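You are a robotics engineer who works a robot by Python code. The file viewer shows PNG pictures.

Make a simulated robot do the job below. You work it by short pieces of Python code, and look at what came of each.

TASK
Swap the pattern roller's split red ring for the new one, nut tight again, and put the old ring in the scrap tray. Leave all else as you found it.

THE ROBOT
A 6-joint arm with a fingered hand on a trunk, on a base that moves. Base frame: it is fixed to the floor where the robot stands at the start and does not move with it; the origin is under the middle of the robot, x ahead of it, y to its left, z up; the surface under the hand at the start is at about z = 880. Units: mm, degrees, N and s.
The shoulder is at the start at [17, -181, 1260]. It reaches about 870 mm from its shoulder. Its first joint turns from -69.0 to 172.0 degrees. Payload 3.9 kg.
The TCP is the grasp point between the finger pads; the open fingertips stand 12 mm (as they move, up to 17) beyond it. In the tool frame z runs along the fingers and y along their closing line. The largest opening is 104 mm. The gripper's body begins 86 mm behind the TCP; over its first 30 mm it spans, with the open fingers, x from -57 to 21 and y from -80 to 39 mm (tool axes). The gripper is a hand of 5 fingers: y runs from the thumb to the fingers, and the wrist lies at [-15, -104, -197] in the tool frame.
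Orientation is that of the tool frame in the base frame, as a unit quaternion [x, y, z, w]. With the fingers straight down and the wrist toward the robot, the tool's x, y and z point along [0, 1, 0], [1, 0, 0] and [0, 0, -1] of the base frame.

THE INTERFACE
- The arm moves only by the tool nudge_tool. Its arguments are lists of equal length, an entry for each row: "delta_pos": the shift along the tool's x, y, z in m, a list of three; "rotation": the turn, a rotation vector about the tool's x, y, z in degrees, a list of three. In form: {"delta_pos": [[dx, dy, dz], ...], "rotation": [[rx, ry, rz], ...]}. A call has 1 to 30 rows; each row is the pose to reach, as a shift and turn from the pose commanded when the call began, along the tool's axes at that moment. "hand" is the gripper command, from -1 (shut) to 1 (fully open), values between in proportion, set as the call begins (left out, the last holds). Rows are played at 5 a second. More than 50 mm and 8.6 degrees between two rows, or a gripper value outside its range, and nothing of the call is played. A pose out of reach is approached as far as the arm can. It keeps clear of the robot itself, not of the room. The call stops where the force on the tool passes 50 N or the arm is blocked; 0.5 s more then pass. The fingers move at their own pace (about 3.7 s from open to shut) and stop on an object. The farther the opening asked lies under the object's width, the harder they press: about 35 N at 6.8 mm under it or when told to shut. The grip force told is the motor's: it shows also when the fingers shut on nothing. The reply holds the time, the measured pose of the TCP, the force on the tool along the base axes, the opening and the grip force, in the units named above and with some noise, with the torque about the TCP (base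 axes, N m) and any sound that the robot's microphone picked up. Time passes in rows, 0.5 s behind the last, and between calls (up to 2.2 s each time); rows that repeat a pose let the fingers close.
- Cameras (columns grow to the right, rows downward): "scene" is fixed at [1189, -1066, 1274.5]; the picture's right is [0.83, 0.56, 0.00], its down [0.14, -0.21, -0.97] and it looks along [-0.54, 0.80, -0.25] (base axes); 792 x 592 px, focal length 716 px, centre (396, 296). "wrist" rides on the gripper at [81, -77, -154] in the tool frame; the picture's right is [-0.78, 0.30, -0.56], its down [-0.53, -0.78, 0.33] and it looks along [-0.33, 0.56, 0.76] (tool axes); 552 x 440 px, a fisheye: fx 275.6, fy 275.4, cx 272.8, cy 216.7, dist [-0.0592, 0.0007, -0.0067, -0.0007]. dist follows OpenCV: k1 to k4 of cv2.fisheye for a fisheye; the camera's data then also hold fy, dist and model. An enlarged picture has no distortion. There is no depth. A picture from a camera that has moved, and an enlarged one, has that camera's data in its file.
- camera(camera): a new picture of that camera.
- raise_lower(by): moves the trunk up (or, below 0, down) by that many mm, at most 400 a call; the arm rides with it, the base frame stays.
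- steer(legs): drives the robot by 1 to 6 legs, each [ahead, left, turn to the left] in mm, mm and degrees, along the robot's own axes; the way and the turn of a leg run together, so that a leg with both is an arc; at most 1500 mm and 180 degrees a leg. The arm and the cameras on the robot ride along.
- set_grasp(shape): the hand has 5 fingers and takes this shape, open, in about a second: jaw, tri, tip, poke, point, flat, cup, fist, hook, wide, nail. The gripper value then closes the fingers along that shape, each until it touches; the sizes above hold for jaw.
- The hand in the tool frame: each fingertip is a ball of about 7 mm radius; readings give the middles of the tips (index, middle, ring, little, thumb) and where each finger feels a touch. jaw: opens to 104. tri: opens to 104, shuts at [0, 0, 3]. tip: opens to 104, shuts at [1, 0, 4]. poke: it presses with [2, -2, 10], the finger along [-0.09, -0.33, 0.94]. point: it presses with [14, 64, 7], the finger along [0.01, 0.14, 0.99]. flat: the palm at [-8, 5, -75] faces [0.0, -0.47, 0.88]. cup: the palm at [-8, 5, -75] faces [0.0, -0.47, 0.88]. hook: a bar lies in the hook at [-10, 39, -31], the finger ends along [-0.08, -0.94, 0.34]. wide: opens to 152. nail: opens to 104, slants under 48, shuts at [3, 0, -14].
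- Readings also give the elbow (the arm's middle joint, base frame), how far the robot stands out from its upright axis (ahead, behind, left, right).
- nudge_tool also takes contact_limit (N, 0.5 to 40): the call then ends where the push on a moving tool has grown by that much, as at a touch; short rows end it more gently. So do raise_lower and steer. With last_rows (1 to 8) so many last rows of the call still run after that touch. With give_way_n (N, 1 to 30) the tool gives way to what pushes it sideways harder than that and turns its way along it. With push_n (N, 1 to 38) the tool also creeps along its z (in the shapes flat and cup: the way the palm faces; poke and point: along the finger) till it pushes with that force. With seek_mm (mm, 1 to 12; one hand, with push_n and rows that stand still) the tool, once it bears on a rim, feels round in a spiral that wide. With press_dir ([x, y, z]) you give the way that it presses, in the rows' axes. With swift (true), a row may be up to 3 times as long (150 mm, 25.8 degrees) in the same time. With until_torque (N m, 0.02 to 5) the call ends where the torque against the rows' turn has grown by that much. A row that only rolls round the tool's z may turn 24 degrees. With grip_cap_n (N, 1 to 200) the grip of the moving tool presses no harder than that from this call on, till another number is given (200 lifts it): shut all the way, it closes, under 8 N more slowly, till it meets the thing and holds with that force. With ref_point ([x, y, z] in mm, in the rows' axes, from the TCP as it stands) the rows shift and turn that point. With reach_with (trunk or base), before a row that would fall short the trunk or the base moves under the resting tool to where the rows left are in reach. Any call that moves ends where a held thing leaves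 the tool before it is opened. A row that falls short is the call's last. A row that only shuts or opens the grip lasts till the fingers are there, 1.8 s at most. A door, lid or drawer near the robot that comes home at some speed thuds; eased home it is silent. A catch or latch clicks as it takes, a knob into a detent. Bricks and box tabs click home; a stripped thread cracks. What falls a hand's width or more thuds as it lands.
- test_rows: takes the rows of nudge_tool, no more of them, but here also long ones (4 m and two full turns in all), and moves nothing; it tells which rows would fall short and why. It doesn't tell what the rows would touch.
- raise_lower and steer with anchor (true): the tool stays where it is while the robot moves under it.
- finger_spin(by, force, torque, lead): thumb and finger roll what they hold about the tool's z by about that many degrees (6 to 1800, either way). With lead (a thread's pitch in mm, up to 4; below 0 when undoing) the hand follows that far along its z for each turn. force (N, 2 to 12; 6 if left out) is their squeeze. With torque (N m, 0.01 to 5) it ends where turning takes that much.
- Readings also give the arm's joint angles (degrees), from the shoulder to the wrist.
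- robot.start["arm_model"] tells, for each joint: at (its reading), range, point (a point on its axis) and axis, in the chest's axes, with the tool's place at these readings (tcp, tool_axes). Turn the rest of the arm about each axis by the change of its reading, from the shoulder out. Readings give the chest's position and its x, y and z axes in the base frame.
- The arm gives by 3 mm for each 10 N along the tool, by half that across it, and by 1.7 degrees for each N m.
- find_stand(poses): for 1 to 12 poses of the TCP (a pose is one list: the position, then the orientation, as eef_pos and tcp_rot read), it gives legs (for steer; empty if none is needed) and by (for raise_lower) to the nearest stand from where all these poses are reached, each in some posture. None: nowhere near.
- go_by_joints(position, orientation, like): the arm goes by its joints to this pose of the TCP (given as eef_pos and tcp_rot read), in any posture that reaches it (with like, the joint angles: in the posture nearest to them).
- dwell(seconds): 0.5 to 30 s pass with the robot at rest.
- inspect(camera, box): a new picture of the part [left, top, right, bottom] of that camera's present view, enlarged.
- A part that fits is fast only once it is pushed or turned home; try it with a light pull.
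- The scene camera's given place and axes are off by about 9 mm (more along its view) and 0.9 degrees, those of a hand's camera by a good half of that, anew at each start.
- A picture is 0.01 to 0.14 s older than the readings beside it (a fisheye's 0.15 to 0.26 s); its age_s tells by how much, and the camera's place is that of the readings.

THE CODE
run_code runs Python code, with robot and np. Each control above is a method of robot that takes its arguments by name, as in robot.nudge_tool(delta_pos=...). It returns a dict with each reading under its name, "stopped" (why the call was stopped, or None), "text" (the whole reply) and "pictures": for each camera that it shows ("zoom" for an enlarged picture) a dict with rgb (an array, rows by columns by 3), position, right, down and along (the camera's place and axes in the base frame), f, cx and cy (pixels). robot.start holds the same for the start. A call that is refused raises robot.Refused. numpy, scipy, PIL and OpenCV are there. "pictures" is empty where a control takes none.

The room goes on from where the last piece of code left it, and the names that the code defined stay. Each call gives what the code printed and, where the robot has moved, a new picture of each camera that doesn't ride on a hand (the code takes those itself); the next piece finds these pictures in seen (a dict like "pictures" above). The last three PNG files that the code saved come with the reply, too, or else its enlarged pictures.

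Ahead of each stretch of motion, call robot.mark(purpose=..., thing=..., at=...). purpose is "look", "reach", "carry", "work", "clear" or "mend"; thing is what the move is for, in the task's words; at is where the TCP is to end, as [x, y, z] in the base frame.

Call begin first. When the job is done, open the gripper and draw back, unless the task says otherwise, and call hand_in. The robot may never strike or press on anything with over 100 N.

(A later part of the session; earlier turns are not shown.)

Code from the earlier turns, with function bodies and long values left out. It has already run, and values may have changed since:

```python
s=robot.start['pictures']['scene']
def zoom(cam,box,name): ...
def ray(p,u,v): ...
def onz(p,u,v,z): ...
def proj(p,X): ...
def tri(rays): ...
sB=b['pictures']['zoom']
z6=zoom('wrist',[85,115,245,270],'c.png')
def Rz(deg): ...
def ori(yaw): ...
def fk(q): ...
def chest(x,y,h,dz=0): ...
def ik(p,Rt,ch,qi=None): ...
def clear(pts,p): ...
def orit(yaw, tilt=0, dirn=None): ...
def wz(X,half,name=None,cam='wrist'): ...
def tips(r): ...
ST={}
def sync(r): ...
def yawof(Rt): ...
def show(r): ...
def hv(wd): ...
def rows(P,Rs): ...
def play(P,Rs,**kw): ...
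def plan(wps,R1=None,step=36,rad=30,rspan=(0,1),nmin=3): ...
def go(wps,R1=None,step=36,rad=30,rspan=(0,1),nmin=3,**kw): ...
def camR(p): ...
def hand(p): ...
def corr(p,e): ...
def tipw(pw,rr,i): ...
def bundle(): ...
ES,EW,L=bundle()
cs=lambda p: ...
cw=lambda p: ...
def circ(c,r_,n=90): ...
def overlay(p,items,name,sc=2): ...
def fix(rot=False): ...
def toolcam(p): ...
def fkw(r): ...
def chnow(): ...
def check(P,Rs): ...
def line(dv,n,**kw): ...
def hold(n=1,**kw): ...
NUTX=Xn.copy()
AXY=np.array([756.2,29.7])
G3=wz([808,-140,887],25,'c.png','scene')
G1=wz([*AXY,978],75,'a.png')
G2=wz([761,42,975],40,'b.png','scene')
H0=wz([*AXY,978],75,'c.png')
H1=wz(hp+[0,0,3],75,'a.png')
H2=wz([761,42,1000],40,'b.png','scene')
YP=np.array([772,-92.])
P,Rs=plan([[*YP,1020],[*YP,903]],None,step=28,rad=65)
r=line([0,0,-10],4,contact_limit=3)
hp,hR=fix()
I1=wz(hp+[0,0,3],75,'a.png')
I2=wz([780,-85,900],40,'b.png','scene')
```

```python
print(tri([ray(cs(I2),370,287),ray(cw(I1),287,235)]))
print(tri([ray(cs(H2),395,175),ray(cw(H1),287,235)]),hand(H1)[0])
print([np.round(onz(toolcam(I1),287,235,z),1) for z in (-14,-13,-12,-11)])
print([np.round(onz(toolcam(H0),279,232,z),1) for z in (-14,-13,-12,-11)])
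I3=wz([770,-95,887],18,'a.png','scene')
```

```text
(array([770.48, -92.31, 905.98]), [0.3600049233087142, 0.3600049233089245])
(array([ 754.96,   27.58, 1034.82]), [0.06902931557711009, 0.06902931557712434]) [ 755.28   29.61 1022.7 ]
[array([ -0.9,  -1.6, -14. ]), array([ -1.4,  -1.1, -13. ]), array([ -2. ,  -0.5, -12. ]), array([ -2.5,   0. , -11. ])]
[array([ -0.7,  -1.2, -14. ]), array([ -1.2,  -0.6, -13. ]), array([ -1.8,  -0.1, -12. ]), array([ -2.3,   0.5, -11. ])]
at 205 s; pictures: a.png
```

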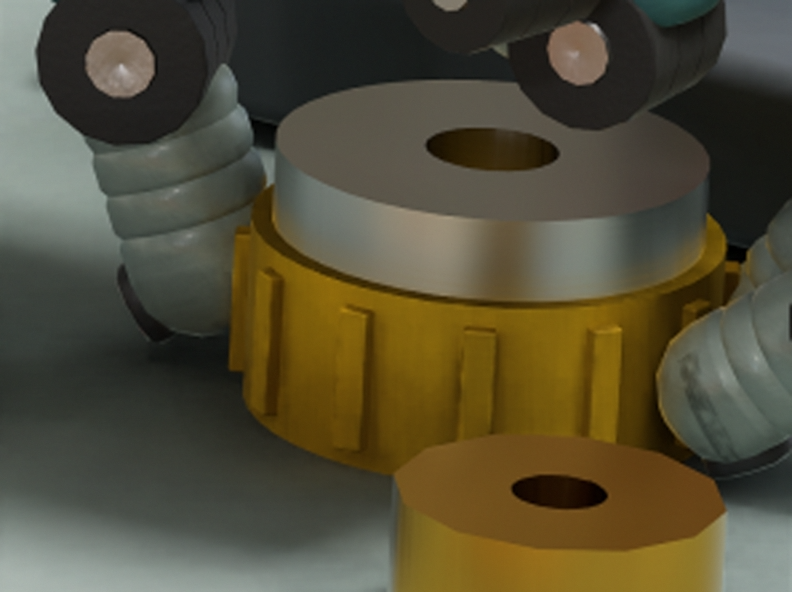

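```python
YGRIP=ST['p'].copy()
robot.mark(purpose='clear',thing='yellow ring with the washer on it',at=[*map(float,YGRIP)])
r=hold(1,hand=hv(62))
SP=np.array([756.6,28.8])
robot.mark(purpose='reach',thing='old split red ring',at=[*map(float,SP),957])
P,Rs=plan([[*YP,1030],[*SP,1030],[*SP,957]],None,step=32,rad=[60,32])
o=check(P,Rs);print(np.round(P))
r=play(P,Rs);print(fkw(r))
hp,hR=fix()
J1=wz([*AXY,962],75,'a.png'); J2=wz([761,42,965],40,'b.png','scene'); J3=wz([770,-95,890],25,'c.png','scene')
```

```text
t 206.1 stop: None | p [770.8, -91.9, 891.7] yaw 7.2 zaxis [0.32 0.02] F [0.0, 0.5, 0.2] T [-0.03, 0.01, 0.01] w 62.0 g 0.1
   mean force: [0.08, 0.36, 0.54] ; fingertips: [[9.6, 39.2, 4.6], [-9.3, 39.1, 3.7], [-24.9, -7.0, -56.0], [-36.4, -9.2, -61.6], [-0.2, -39.5, 2.2]] ; joint angles: [20.6, 37.8, 0.0, 85.8, 28.2, -69.5, 13.8] ; elbow: [361.0, -149.1, 1022.1] ; joints allow a turn about the tool's z of: [110.0, -70.0] ; chest position: [68.8, 138.9, 1260.0]
rows 13 max err 0.0  card clearance 172  lowest elbow 1006 end q [ 31.  21.   0.  93.  11. -87.  15.] elbow [ 385.  -46. 1006.]
[[ 772.  -92.  903.]
 [ 772.  -92.  919.]
 [ 772.  -92.  940.]
 [ 772.  -92.  965.]
 [ 772.  -89.  994.]
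 [ 769.  -72. 1019.]
 [ 766.  -42. 1030.]
 [ 762.  -11. 1030.]
 [ 758.   17. 1025.]
 [ 757.   29. 1004.]
 [ 757.   29.  983.]
 [ 757.   29.  967.]
 [ 757.   29.  957.]]
t 209.1 stop: None | p [754.8, 29.8, 955.6] yaw 7.2 zaxis [0.24 0.1 ] F [0.4, -0.1, -0.7] T [-0.04, -0.01, -0.01] w 62.3 g 0.0
   fingertips: [[9.6, 39.2, 4.6], [-9.3, 39.1, 3.7], [-25.2, -7.0, -55.1], [-36.4, -9.2, -61.6], [-0.2, -38.4, 3.4]] ; joint angles: [30.3, 20.5, 0.0, 94.7, 10.6, -87.3, 15.0] ; elbow: [382.5, -45.0, 1002.3] ; joints allow a turn about the tool's z of: [120.0, -100.0] ; chest position: [69.0, 138.4, 1259.8]
[752.65  31.51 959.68]
hand by camera [755.14  28.98 955.97] yaw 7.22 [0.25 0.17]  tracked [756.6  28.8 957. ]
at 209 s; pictures: scene, a.png, b.png, c.png
```

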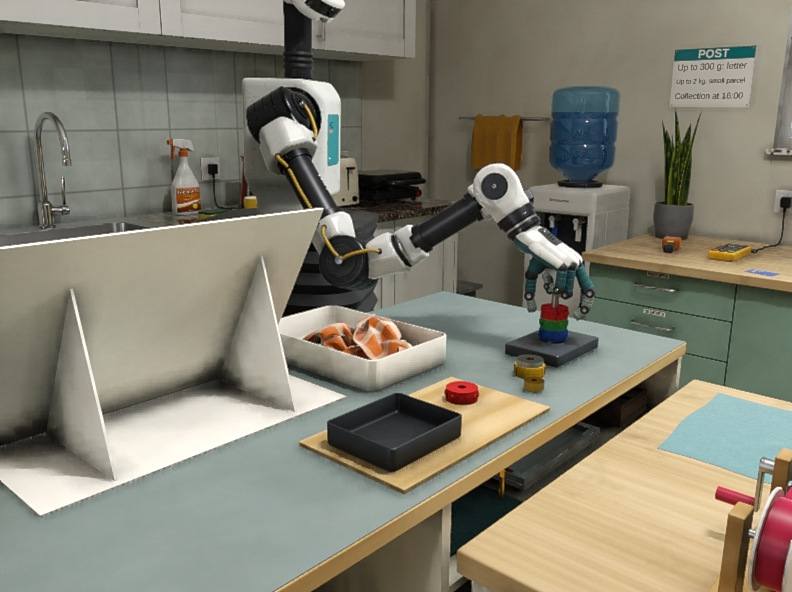

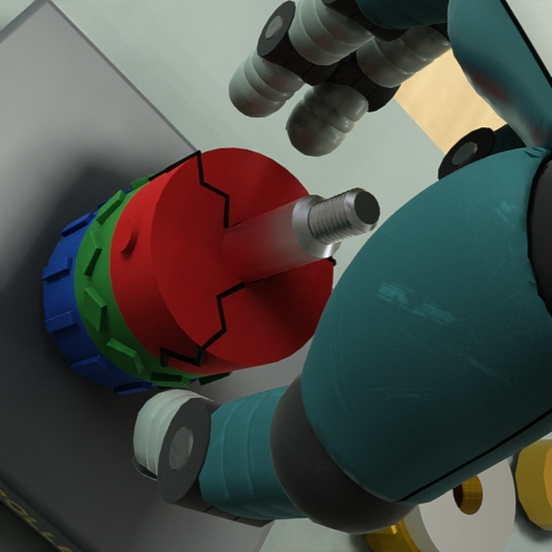

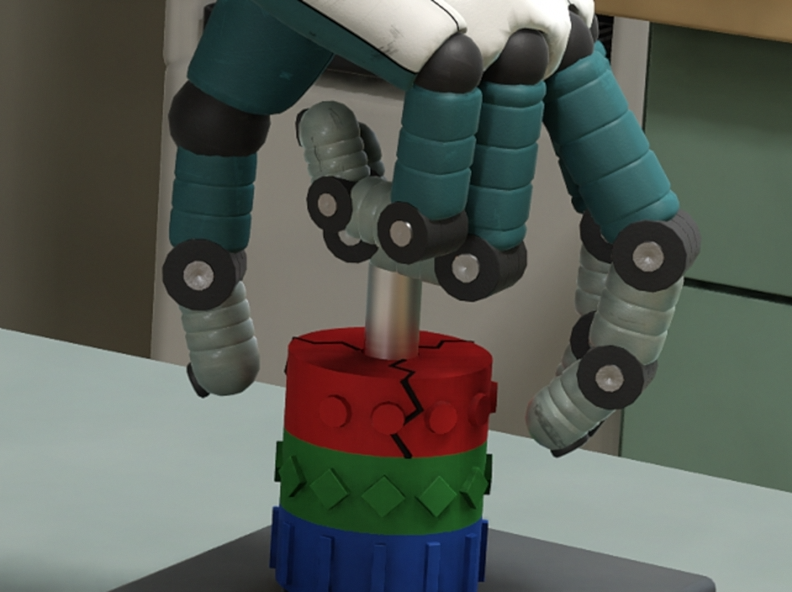

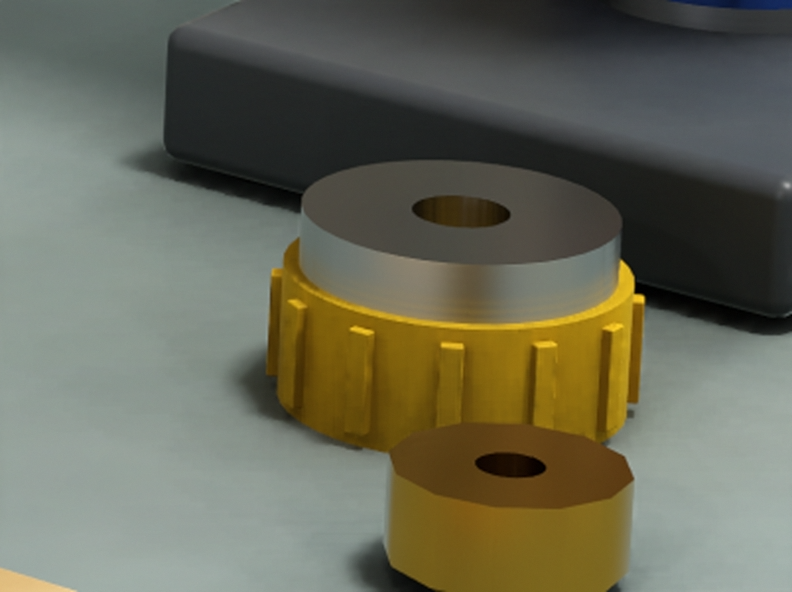

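```python
print('yellow',onz(cs(J3),461,211,905.7),onz(cs(I3),492,149,906))
print([np.round(onz(toolcam(J1),367,207,z),1) for z in (-43,-42,-41)])
TC=[]
for (u1,v1),(u2,v2) in [((318,202),(315,320)),((503,264),(402,235)),((301,367),(524,331)),((109,287),(451,430))]:
    x_,e=tri([ray(cs(sB),u1,v1),ray(cw(z6),u2,v2)]);TC.append(x_);print(x_,e[0])
TC=np.mean(TC,0);print('tray centre',TC)
robot.mark(purpose='reach',thing='old split red ring',at=[*map(float,SP),957])
r=hold(1,hand=-1,grip_cap_n=12);print(fkw(r))
K0=wz([*AXY,962],75,'c.png')
if r['grasp_force']>8 and np.linalg.norm(r['wrist_force'])<6:
    robot.mark(purpose='carry',thing='old split red ring',at=[*map(float,SP),1022])
    r=line([0,0,65],13,contact_limit=8);print(fkw(r))
hp,hR=fix()
K1=wz(hp+[0,0,3],75,'a.png'); K2=wz([761,42,1000],40,'b.png','scene')
for yaw in (-75,-80,-84):
    P,Rs=plan([[775,-200,1015],[TC[0]+6,TC[1]+6,985],[TC[0]+6,TC[1]+6,938]],ori(yaw),step=36,rad=[100,40],rspan=(0,0.72))
    o=check(P,Rs);print(np.round(o[:,1]))
    print(robot.test_rows(**rows(P+[P[-1]-[0,0,38]],Rs+[Rs[-1]]))['text'])
```

```text
yellow [770.41 -91.24 905.7 ] [770.76 -92.04 906.  ]
[array([  1.3,  -2.1, -43. ]), array([  0.6,  -1.4, -42. ]), array([ -0.1,  -0.7, -41. ])]
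[ 697.45 -340.74  914.6 ] 0.6318745579635826
[ 799.78 -355.36  916.03] 0.4067324734595485
[ 786.13 -479.52  916.22] 1.0279283197283804
[ 677.86 -462.79  912.94] 0.11861534415185328
tray centre [ 740.31 -409.6   914.95]
t 211.1 stop: None | p [754.8, 29.3, 955.4] yaw 7.2 zaxis [0.24 0.1 ] F [-1.2, 0.0, 0.2] T [-0.05, 0.02, -0.01] w 39.5 g 12.5
   mean force: [-0.15, -0.01, 0.11] ; fingertips: [[8.8, 26.7, 4.0], [-9.1, 25.3, 4.7], [-24.6, -6.9, -60.9], [-36.1, -7.4, -66.6], [-0.1, -28.9, 3.3]] ; touch: [[7.8, 21.2, 3.1], [-5.7, 20.3, 4.2], -, -, [0.4, -24.4, 3.0]] ; joint angles: [30.2, 20.6, 0.0, 94.6, 10.6, -87.2, 15.0] ; elbow: [382.5, -45.0, 1002.3] ; joints allow a turn about the tool's z of: [120.0, -100.0] ; chest position: [68.8, 138.2, 1259.8]
[752.52  30.02 958.64]
t 214.1 stop: None | p [754.2, 29.0, 1020.5] yaw 7.2 zaxis [0.32 0.02] F [-0.5, 0.9, -0.8] T [-0.01, 0.0, -0.01] w 39.4 g 11.7
   fingertips: [[8.8, 26.7, 4.0], [-9.1, 25.3, 4.7], [-25.4, -5.0, -65.4], [-36.9, -5.5, -71.2], [-0.1, -28.9, 3.3]] ; touch: [[7.5, 21.0, 3.7], [-5.9, 20.8, 3.0], -, -, [0.2, -23.9, 2.8]] ; joint angles: [36.5, 21.8, 0.0, 98.1, 12.1, -96.7, 14.8] ; elbow: [405.5, -40.8, 1025.1] ; joints allow a turn about the tool's z of: [80.0, -90.0] ; chest position: [69.1, 138.3, 1259.8]
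[ 751.19   30.14 1024.08]
hand by camera [ 754.81   28.45 1021.36] yaw 7.42 [0.3  0.16]  tracked [ 756.6   28.8 1022. ]
rows 20 max err 0.0  card clearance 70  lowest elbow 1029 end q [ 42.  49.   0.  39.   2. -75.  66.] elbow [ 424. -174. 1116.]
[271. 263. 254. 244. 233. 222. 212. 201. 190. 177. 164. 150. 138. 119.
 100.  84.  72.  70.  71.  74.]
every row is in reach
fingertips at the last pose, as now bent (base frame): [[760.0, -427.0, 894.0], [742.0, -430.0, 894.0], [719.0, -406.0, 963.0], [707.0, -409.0, 969.0], [737.0, -376.0, 895.0]]
rows 22 max err 0.0  card clearance 81  lowest elbow 1029 end q [ 47.  48.   0.  33.  -3. -75.  70.] elbow [ 437. -162. 1126.]
[272. 265. 258. 249. 240. 231. 222. 213. 204. 194. 183. 172. 160. 149.
 135. 117. 102.  90.  82.  81.  82.  84.]
every row is in reach
fingertips at the last pose, as now bent (base frame): [[758.0, -428.0, 894.0], [740.0, -430.0, 894.0], [719.0, -403.0, 963.0], [707.0, -405.0, 969.0], [740.0, -375.0, 895.0]]
rows 23 max err 0.0  card clearance 90  lowest elbow 1029 end q [ 52.  47.   0.  27.  -8. -74.  73.] elbow [ 449. -151. 1139.]
[272. 266. 260. 252. 244. 235. 227. 219. 211. 203. 193. 183. 172. 161.
 152. 136. 120. 106.  96.  90.  90.  91.  92.]
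every row is in reach
fingertips at the last pose, as now bent (base frame): [[756.0, -429.0, 894.0], [738.0, -430.0, 894.0], [719.0, -402.0, 963.0], [707.0, -403.0, 969.0], [742.0, -375.0, 895.0]]
at 214 s; pictures: scene, c.png, a.png, b.png
```

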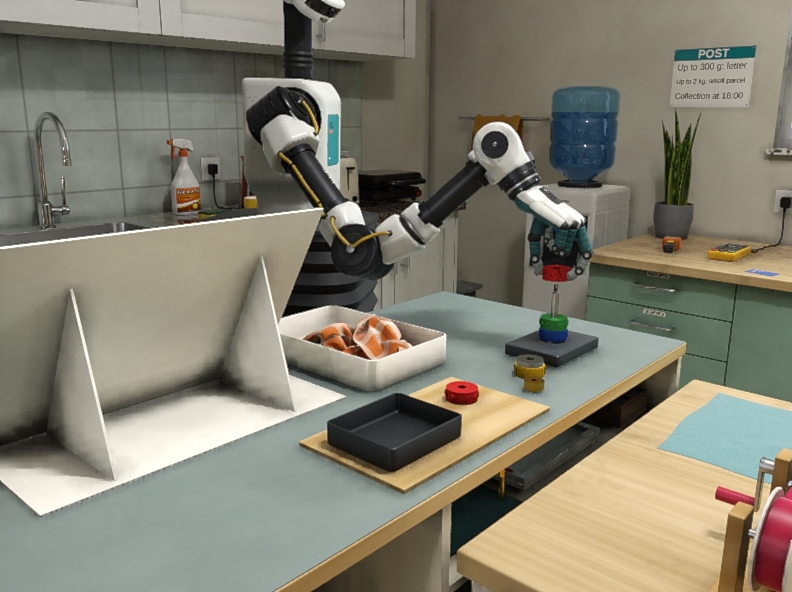

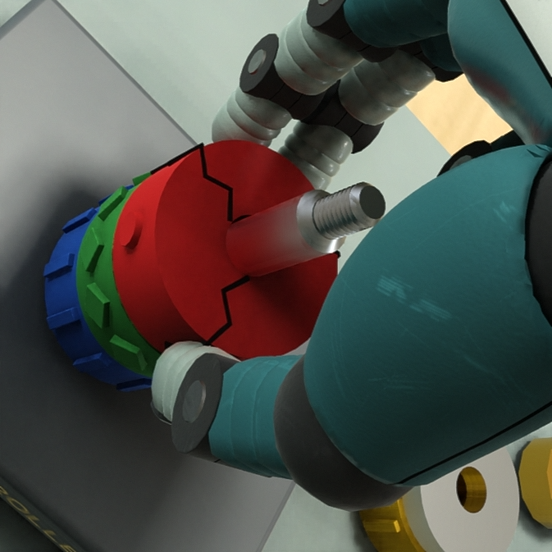

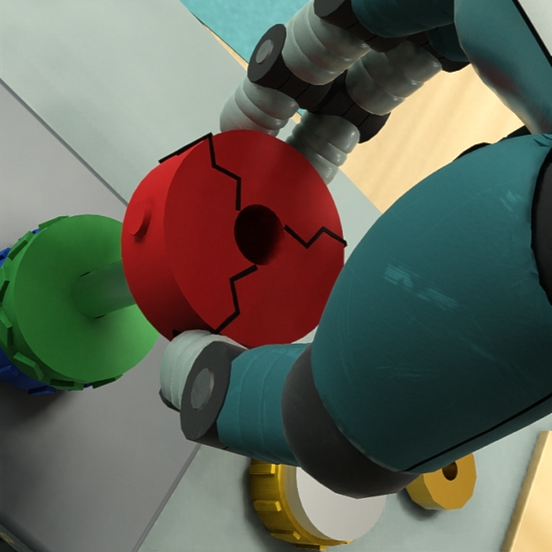

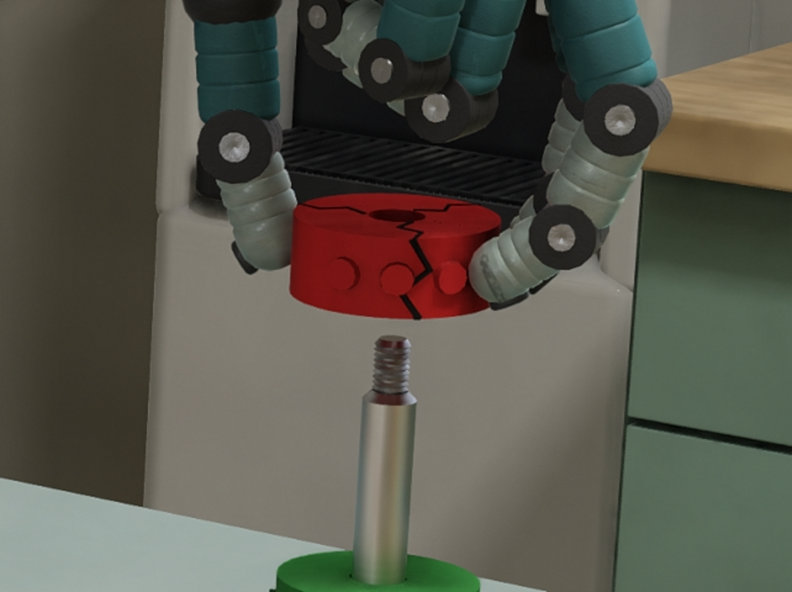

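```python
print('card corner',tri([ray(cs(s),323,208),ray(cw(z6),191,344)]))
TP=np.array([TC[0]+5,TC[1]+6])
P,Rs=plan([[775,-200,1015],[*TP,985],[*TP,938]],ori(-84),step=36,rad=[100,40],rspan=(0,0.72))
robot.mark(purpose='carry',thing='old split red ring',at=[*map(float,TP),902])
r=play(P,Rs);print(fkw(r))
hp,hR=fix()
M1=wz(hp-[0,0,30],110,'a.png'); M2=wz([745,-400,925],55,'b.png','scene'); M3=wz([741,-250,900],40,'c.png')
```

```text
card corner (array([ 558.62, -324.43, 1144.58]), [0.3255314411662535, 0.3255314411663404])
t 219.8 stop: None | p [743.5, -404.0, 935.3] yaw -84.0 zaxis [0.1  0.35] F [-0.1, 0.2, -0.2] T [-0.01, 0.03, 0.0] w 39.4 g 11.9
   fingertips: [[8.8, 26.7, 4.0], [-9.1, 25.3, 4.7], [-25.4, -5.0, -65.4], [-36.9, -5.5, -71.2], [-0.1, -28.9, 3.3]] ; touch: [[7.6, 20.8, 3.7], [-6.2, 21.4, 3.7], -, -, [0.3, -25.0, 3.0]] ; joint angles: [45.6, 47.8, 0.0, 36.1, -3.2, -79.2, 73.9] ; elbow: [434.2, -164.7, 1120.1] ; joints allow a turn about the tool's z of: [0.0, -90.0] ; chest position: [68.8, 136.0, 1260.1]
[ 740.49 -401.68  940.97]
hand by camera [ 744.39 -403.19  936.32] yaw -84.01 [0.19 0.16]  tracked [ 745.31 -403.6   938.  ]
at 220 s; pictures: scene, a.png, b.png, c.png
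```

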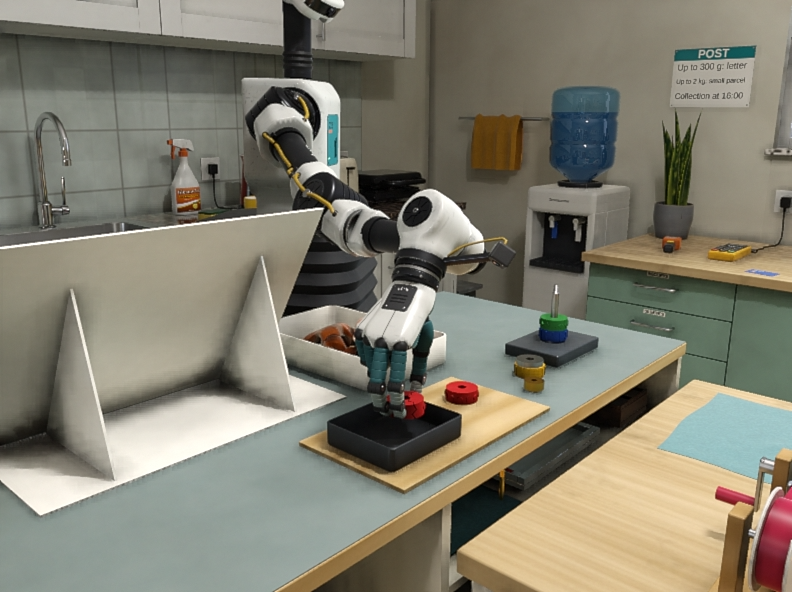

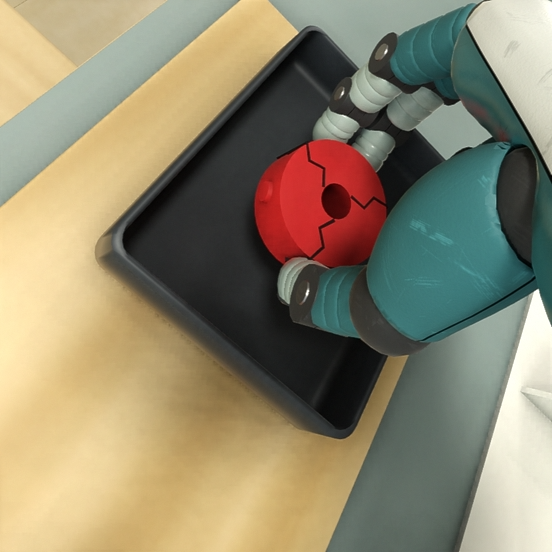

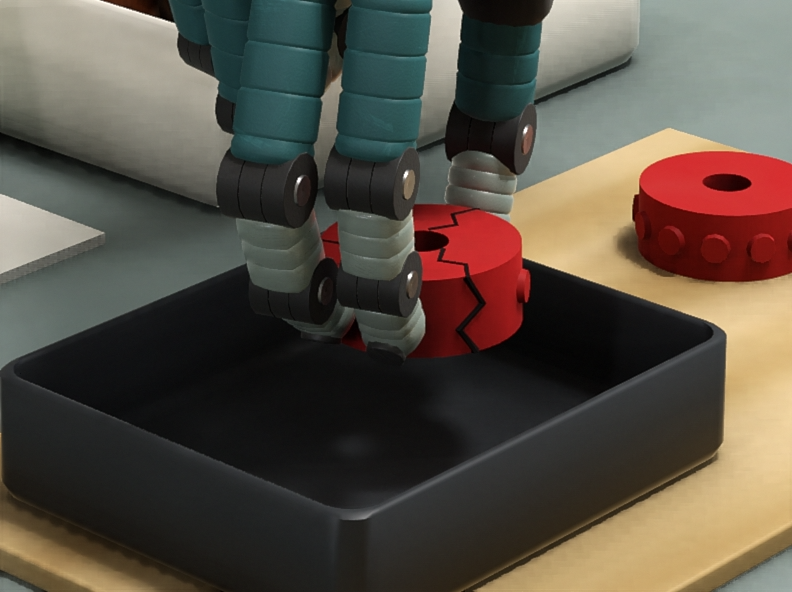

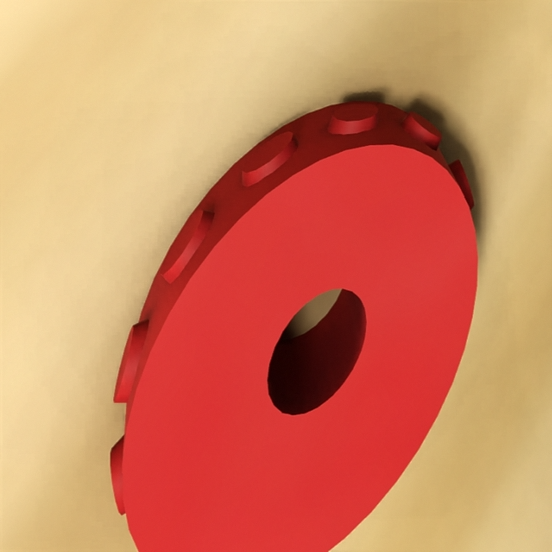

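```python
print('new ring',tri([ray(cs(M2),727,182),ray(cw(M3),317,351)]),L['new'])
for uv in [(100,250),(312,28),(343,435)]: print(onz(cw(M1),*uv,914.5))
c_=onz(cw(M3),317,351,903)
for uv in [(352,120),(268,157),(187,248),(423,127),(128,362)]:
    x_=onz(cw(M3),*uv,894)[:2]-c_[:2];print(np.hypot(*x_),np.degrees(np.arctan2(x_[1],x_[0]))%30)
r=line([0,2,-39],8,contact_limit=3);print(fkw(r))
hp,hR=fix()
M1=wz(hp-[0,0,10],110,'a.png'); M2b=wz([745,-400,915],55,'b.png','scene')
```

```text
new ring (array([ 739.58, -252.01,  905.  ]), [2.432765746067975, 2.4327657460678167]) [ 741.27 -249.65  903.88]
[ 797.36 -355.18  914.5 ]
[ 779.78 -482.34  914.5 ]
[ 692.53 -345.65  914.5 ]
23.185478570106238 23.086829369965997
23.39939621789369 22.6551993790059
22.751419098040213 23.088563812011323
23.769342732287686 22.99755766725218
23.419448446534396 22.399309895890596
t 222.0 stop: stopped in row 8: the force on the tool changed by as much as was asked; the commanded pose now lies on the row's line, as far along as the tool got | p [743.7, -402.3, 903.0] yaw -84.0 zaxis [0.1  0.35] F [-1.5, 0.3, 1.4] T [-0.02, 0.03, 0.01] w 39.4 g 11.8
   fingertips: [[8.8, 26.7, 4.0], [-9.1, 25.3, 4.7], [-25.4, -5.0, -65.4], [-36.9, -5.5, -71.2], [0.7, -29.9, 3.5]] ; touch: [[8.2, 21.1, 3.8], [-6.1, 20.6, 4.4], -, -, [-0.5, -23.7, 3.3]] ; joint angles: [48.0, 45.7, 0.0, 27.5, -6.1, -72.4, 75.3] ; elbow: [443.8, -153.1, 1122.1] ; joints allow a turn about the tool's z of: [0.0, -80.0] ; chest position: [68.6, 136.3, 1260.1] ; stopped in row 8: the force on the tool changed by as much as was asked; the commanded pose now lies on the row's line, as far along as the tool got
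[ 741.29 -401.05  908.3 ]
hand by camera [ 744.78 -402.37  903.86] yaw -83.93 [0.1  0.21]  tracked [ 743.7 -402.3  903. ]
at 222 s; pictures: scene, a.png, b.png
```

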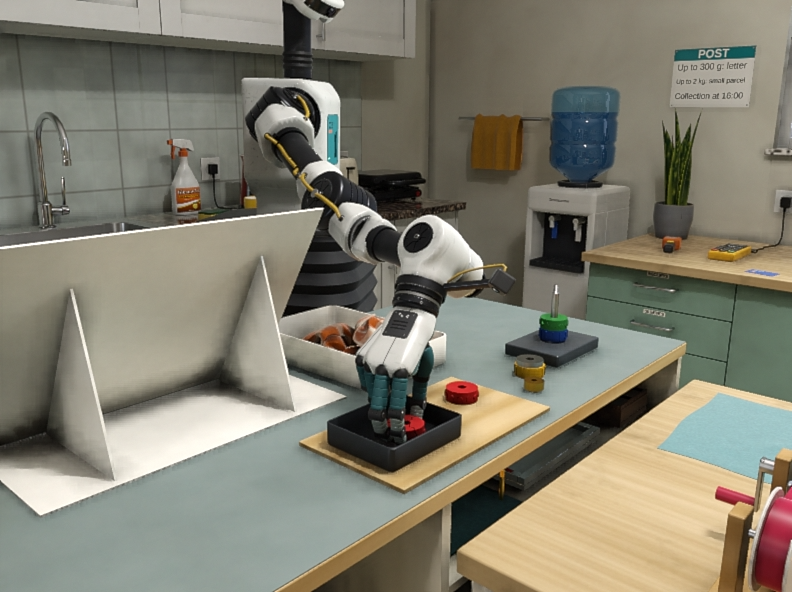

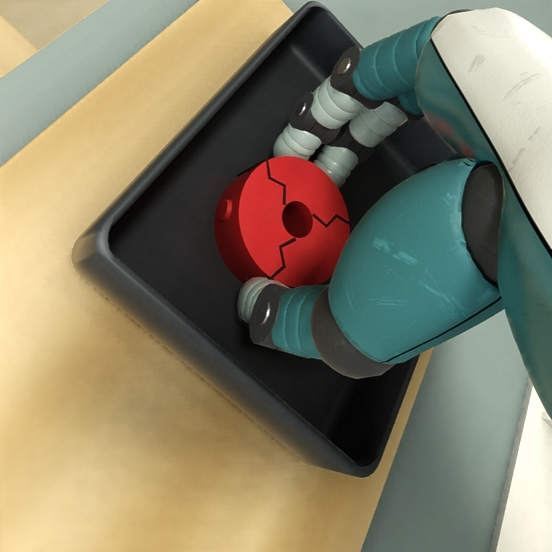

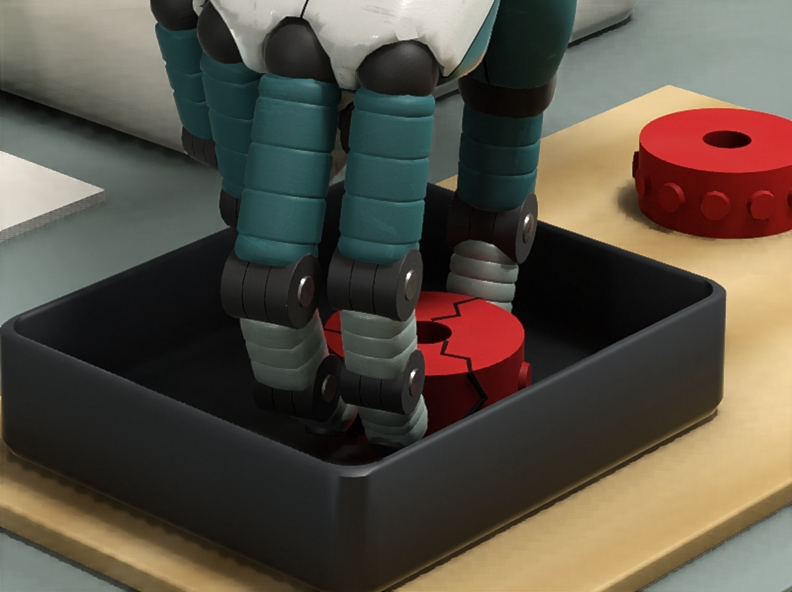

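```python
ST['p']=np.array([745.3,-401.8,904]);ST['R']=ori(-84)
robot.mark(purpose='clear',thing='old split red ring',at=[745,-402,904])
r=hold(1,hand=hv(55))
robot.mark(purpose='reach',thing='new red ring',at=[741,-251,900])
P,Rs=plan([[745.3,-401.8,962],[741.5,-251,962],[741.5,-251,928]],ori(-52.3),step=30,rad=[28,25],rspan=(0.3,0.95))
o=check(P,Rs)
r=play(P,Rs);print(fkw(r))
hp,hR=fix()
N1=wz([741,-251,912],75,'a.png'); N2=wz([745,-242,915],45,'b.png','scene')
```

```text
t 223.3 stop: None | p [744.0, -402.3, 902.8] yaw -83.9 zaxis [0.1  0.35] F [0.2, 0.3, -0.4] T [-0.01, 0.02, 0.01] w 55.7 g 0.0
   mean force: [-0.19, -0.14, 0.58] ; fingertips: [[9.1, 35.1, 3.6], [-8.8, 34.7, 4.0], [-24.5, -6.8, -59.0], [-37.1, -7.8, -62.9], [-1.4, -35.2, 2.7]] ; joint angles: [47.9, 45.7, 0.0, 27.5, -6.1, -72.4, 75.3] ; elbow: [443.8, -153.1, 1122.1] ; joints allow a turn about the tool's z of: [0.0, -80.0] ; chest position: [68.8, 136.1, 1260.1]
rows 11 max err 0.0  card clearance 90  lowest elbow 1052 end q [ 20.  46.   0.  80.  10. -87.  66.] elbow [ 363. -189. 1052.]
t 226.8 stop: None | p [738.6, -253.4, 927.6] yaw -52.4 zaxis [0.07 0.15] F [0.4, 0.0, -0.6] T [0.0, 0.01, 0.04] w 55.7 g 0.1
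   fingertips: [[9.1, 35.1, 3.6], [-8.8, 34.7, 4.0], [-24.4, -6.7, -54.7], [-36.4, -9.0, -61.8], [-1.4, -35.2, 2.7]] ; joint angles: [18.7, 47.3, 0.0, 81.5, 11.2, -87.1, 67.0] ; elbow: [359.0, -194.7, 1055.6] ; joints allow a turn about the tool's z of: [60.0, -110.0] ; chest position: [68.3, 136.5, 1260.1]
[ 737.05 -251.68  931.92]
hand by camera [ 741.06 -253.26  928.47] yaw -52.40 [0.06 0.06]  tracked [ 741.5 -251.   928. ]
at 227 s; pictures: scene, a.png, b.png
```

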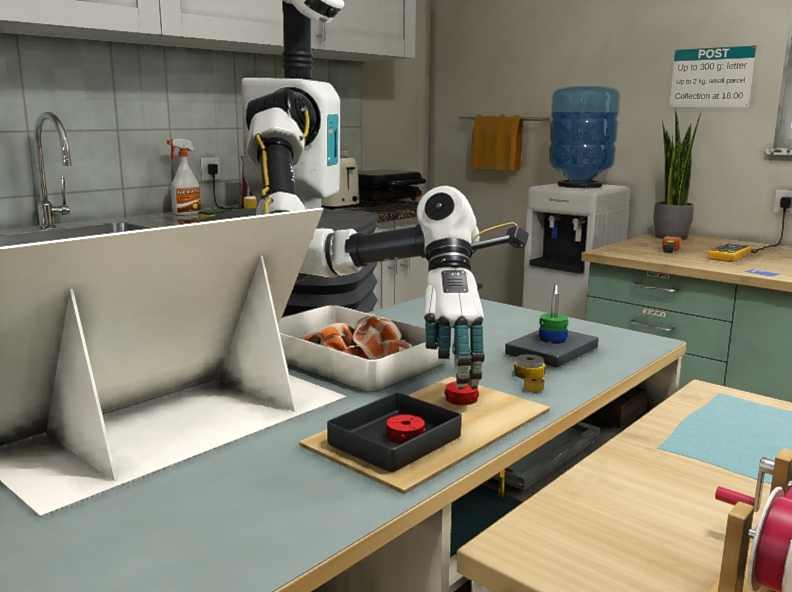

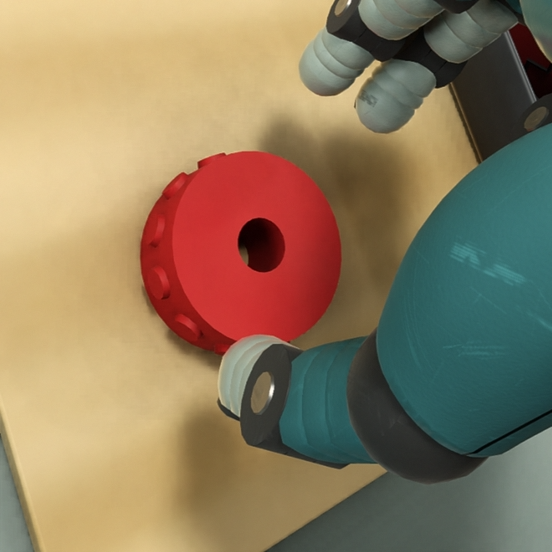

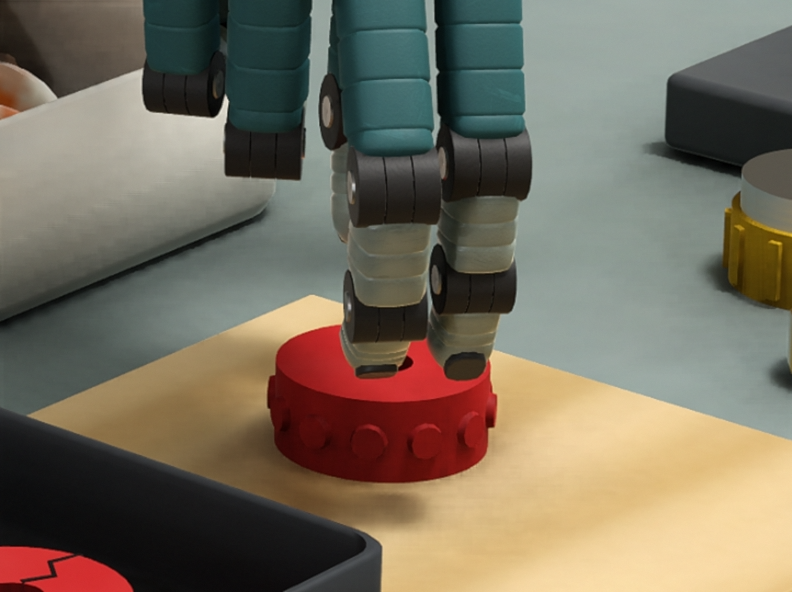

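```python
Xr,e=tri([ray(cs(M2),727,182),ray(cw(N1),261.5,245)]);print(Xr,e)
print([np.round(onz(toolcam(N1),261.5,245,z),1) for z in (23,24,25,26)])
print('old ring in hand',[np.round(onz(toolcam(K1),259,234,z),1) for z in (-5,-4,-3)])
off=onz(toolcam(N1),261.5,245,24.5)-onz(toolcam(K1),259,234,-4)
dv=ST['R'].apply(off);print(off,dv)
if np.hypot(*dv[:2])<6:
    tgt=ST['p']+dv+[0,0,0.3]
    r=go([tgt+[0,0,14],tgt],step=12,rad=8,hand=hv(64));print(fkw(r))
hp,hR=fix()
O1=wz([741,-251,903],75,'a.png'); O2=wz([745,-242,905],45,'b.png','scene')
```

```text
[ 740.32 -251.68  904.96] [1.6456386668502236, 1.645638666850138]
[array([-1.2, -2.1, 23. ]), array([-1.6, -1.7, 24. ]), array([-2. , -1.3, 25. ]), array([-2.5, -0.9, 26. ])]
old ring in hand [array([ 0.5,  0. , -5. ]), array([-0.1,  0.6, -4. ]), array([-0.6,  1.1, -3. ])]
[-1.76 -2.06 28.5 ] [ -2.65   0.55 -28.5 ]
t 228.0 stop: None | p [737.5, -250.6, 900.0] yaw -52.4 zaxis [0.07 0.15] F [0.8, 0.4, 0.5] T [0.01, 0.03, 0.0] w 63.2 g 0.1
   fingertips: [[9.5, 39.2, 4.2], [-9.2, 38.6, 4.0], [-24.4, -6.7, -54.7], [-36.4, -9.0, -61.8], [0.2, -40.2, 3.8]] ; joint angles: [17.0, 45.3, 0.0, 79.8, 9.4, -83.9, 68.0] ; elbow: [355.0, -189.7, 1044.0] ; joints allow a turn about the tool's z of: [60.0, -110.0] ; chest position: [68.6, 137.4, 1260.0]
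[ 734.59 -248.    904.13]
hand by camera [ 738.02 -251.39  900.73] yaw -52.53 [0.17 0.11]  tracked [ 738.85 -250.45  899.8 ]
at 228 s; pictures: scene, a.png, b.png
```

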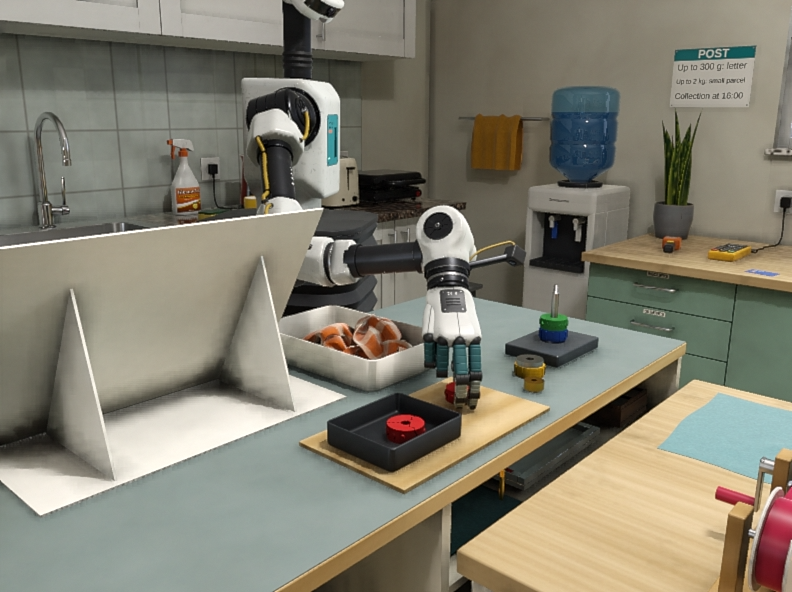

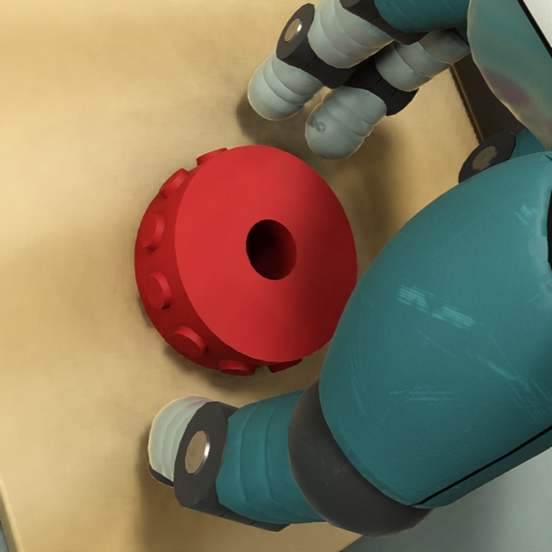

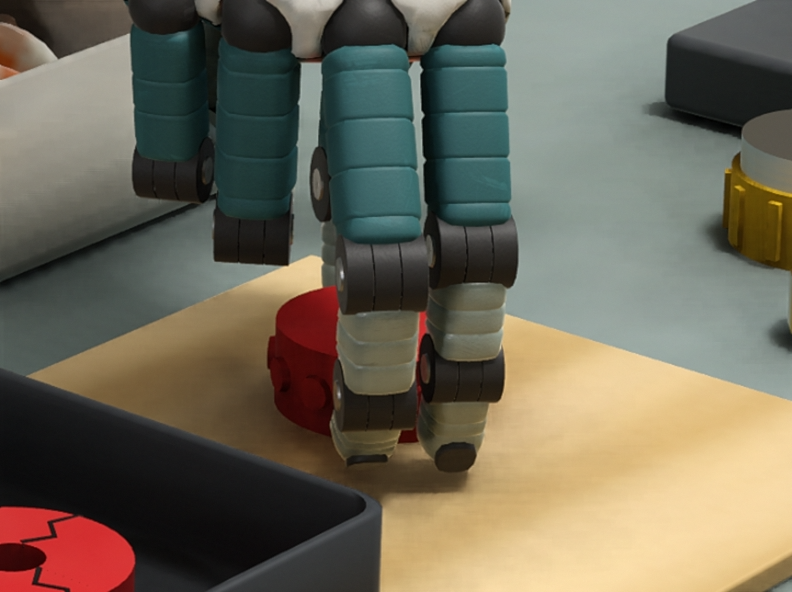

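```python
print([np.round(onz(toolcam(O1),272,250,z),1) for z in (-5,-4,-3)])
r=hold(1,hand=-1,grip_cap_n=12)
if r['grasp_force']>8 and 34<r['gripper_width']<46:
    robot.mark(purpose='carry',thing='new red ring',at=[*map(float,SP),957])
    p0=ST['p'].copy()
    P,Rs=plan([[p0[0],p0[1],975],[756,-70,1036],[*SP,1034],[*SP,1021]],ori(7.5),step=34,rad=[45,50,12],rspan=(0.12,0.9))
    o=check(P,Rs);print(np.round(P))
    if o[:,1].min()>88:
        r=play(P,Rs);print(fkw(r))
hp,hR=fix()
P1=wz(hp+[0,0,3],75,'a.png'); P2=wz([761,42,1000],40,'b.png','scene')
```

```text
[array([ 0.1,  0.1, -5. ]), array([-0.4,  0.7, -4. ]), array([-0.9,  1.2, -3. ])]
t 229.7 stop: None | p [737.4, -250.6, 900.1] yaw -52.4 zaxis [0.14 0.29] F [0.4, -0.4, 1.0] T [0.0, 0.0, -0.05] w 38.1 g 11.7
   mean force: [-0.1, -0.19, 0.05] ; fingertips: [[10.2, 25.9, 3.6], [-9.1, 26.2, 4.2], [-25.1, -6.9, -60.0], [-36.3, -8.0, -66.2], [-0.2, -29.0, 3.5]] ; touch: [[7.3, 22.1, 3.9], [-5.6, 22.1, 3.7], -, -, [-0.2, -24.3, 3.0]] ; joint angles: [16.9, 45.3, 0.0, 79.8, 9.4, -83.9, 68.0] ; elbow: [351.1, -187.1, 1043.9] ; joints allow a turn about the tool's z of: [60.0, -110.0] ; chest position: [68.6, 137.4, 1260.0]
rows 15 max err 0.0  card clearance 127  lowest elbow 1029 end q [ 37.  22.   0.  96.  12. -96.  14.] elbow [ 411.  -40. 1029.]
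[[ 739. -250.  910.]
 [ 739. -250.  925.]
 [ 739. -250.  946.]
 [ 740. -240.  969.]
 [ 742. -217.  986.]
 [ 745. -188.  996.]
 [ 748. -156. 1007.]
 [ 751. -124. 1018.]
 [ 754.  -92. 1027.]
 [ 755.  -61. 1033.]
 [ 756.  -33. 1035.]
 [ 756.   -8. 1035.]
 [ 757.   13. 1034.]
 [ 757.   28. 1031.]
 [ 757.   29. 1021.]]
t 233.2 stop: None | p [754.2, 27.2, 1020.9] yaw 7.7 zaxis [-0.1   0.24] F [0.3, 0.2, 0.1] T [0.02, 0.0, -0.01] w 38.4 g 12.2
   fingertips: [[10.2, 25.9, 3.6], [-9.1, 26.2, 4.2], [-24.4, -4.6, -65.7], [-37.2, -5.8, -69.7], [-0.2, -29.0, 3.5]] ; touch: [[7.5, 22.0, 3.2], [-6.3, 22.0, 4.3], -, -, [0.2, -23.5, 2.2]] ; joint angles: [36.6, 22.1, 0.0, 98.1, 12.8, -97.1, 14.7] ; elbow: [407.6, -42.7, 1028.0] ; joints allow a turn about the tool's z of: [80.0, -90.0] ; chest position: [69.9, 139.2, 1260.9]
[ 751.07   30.47 1025.36]
hand by camera [ 753.69   27.65 1021.61] yaw 7.68 [-0.13  0.16]  tracked [ 756.6   28.8 1021. ]
at 233 s; pictures: scene, a.png, b.png
```

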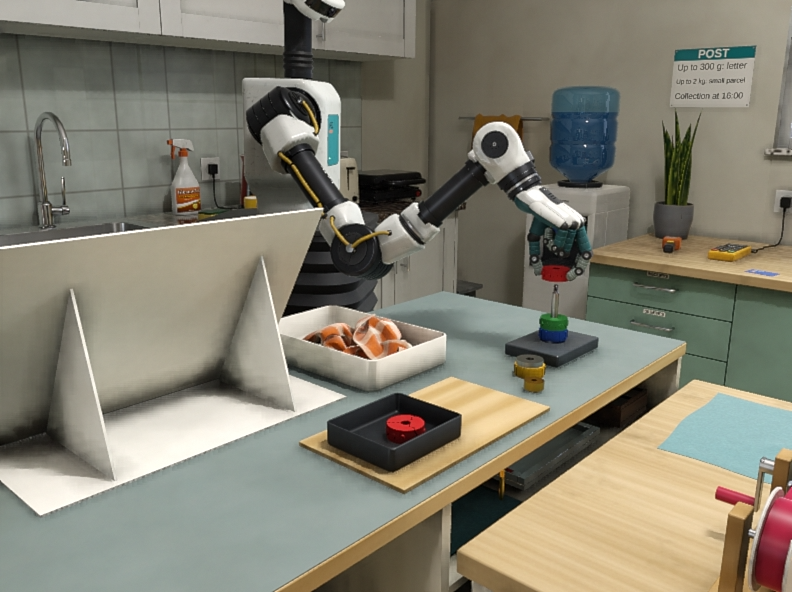

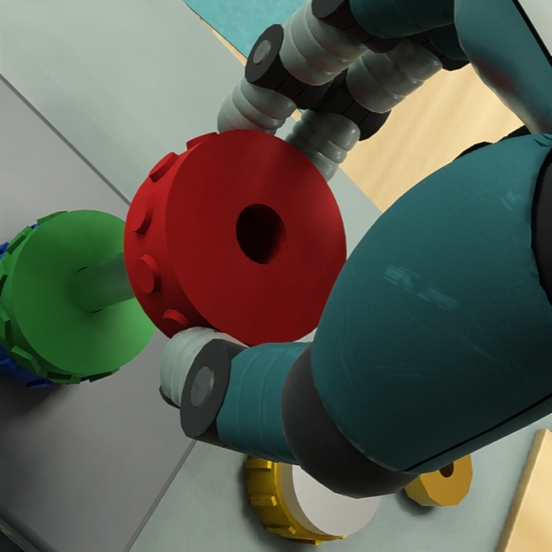

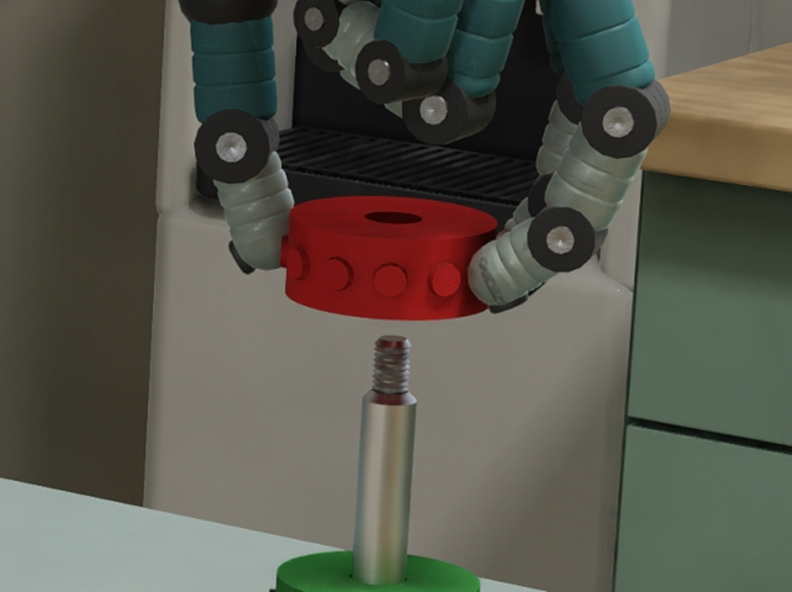

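```python
AX0=onz(cs(P2),393.5,339.5,997.4)
def align(pw,uvw,ps,uvs,uvg,zg,uvstud=(393.5,339.5)):
    Xh,e=tri([ray(cw(pw),*uvw),ray(cs(ps),*uvs)])
    g=onz(cw(pw),*uvg,zg); h=onz(cw(pw),*uvw,Xh[2])
    lat=np.array([0.93,0.367,0])
    o_,d_=ray(cs(ps),*uvstud); st=o_+d_*(29-o_[1])/d_[1]
    o2,d2=ray(cs(ps),*uvs); hs=o2+d2*(29-o2[1])/d2[1]
    print('hole',Xh,e[0],'axis by wrist',g,'wrist offset',(g-h)[:2],'lat %.2f'%((g-h)@lat),'scene lat %.2f'%((st-hs)@lat),'dz %.1f'%(hs[2]-st[2]))
    d=(g-h)*[1,1,0]; d+=lat*0.7*((st-hs)@lat-d@lat); return d
print('old',align(K1,(259,234),K2,(398,215),(91,295),941.9))
d=align(P1,(261,234),P2,(393,217.5),(88,290),941.9);print(d)
if np.linalg.norm(d)<3.5:
    p0=ST['p']+d
    P=[p0-[0,0,z] for z in np.linspace(4,66,14)]
    r=play(P,[ST['R']]*len(P),contact_limit=5);print(fkw(r))
hp,hR=fix()
Q1=wz(hp+[0,0,3],75,'a.png'); Q2=wz([761,42,965],40,'b.png','scene')
```

```text
hole [ 755.57   28.65 1025.59] 0.33455477855443877 axis by wrist [756.04  29.31 941.9 ] wrist offset [0.81 0.75] lat 1.03 scene lat 0.82 dz 28.3
old [ 0.68  0.69 -0.  ]
hole [ 755.09   27.17 1025.23] 0.28915993136173956 axis by wrist [755.07  29.92 941.9 ] wrist offset [0.28 2.83] lat 1.30 scene lat 1.87 dz 27.6
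[0.65 2.98 0.  ]
t 235.3 stop: stopped in row 8: the force on the tool changed by as much as was asked; the commanded pose now lies on the row's line, as far along as the tool got | p [754.6, 29.9, 995.6] yaw 7.5 zaxis [0.08 0.09] F [-1.0, -0.8, -2.4] T [0.01, -0.03, -0.02] w 38.9 g 11.6
   fingertips: [[10.2, 25.9, 3.6], [-8.6, 26.0, 4.2], [-24.4, -4.6, -65.7], [-37.2, -5.8, -69.7], [-0.2, -29.0, 3.5]] ; touch: [[7.2, 20.9, 3.6], [-5.8, 20.7, 4.6], -, -, [0.4, -23.7, 2.8]] ; joint angles: [34.3, 21.1, 0.0, 96.6, 11.5, -93.3, 14.6] ; elbow: [399.3, -41.3, 1018.0] ; joints allow a turn about the tool's z of: [90.0, -110.0] ; chest position: [69.8, 139.0, 1260.8] ; stopped in row 8: the force on the tool changed by as much as was asked; the commanded pose now lies on the row's line, as far along as the tool got
[ 753.3    32.93 1000.11]
hand by camera [756.52  30.41 996.08] yaw 7.59 [-0.    0.01]  tracked [754.6  29.9 995.6]
at 235 s; pictures: scene, a.png, b.png
```

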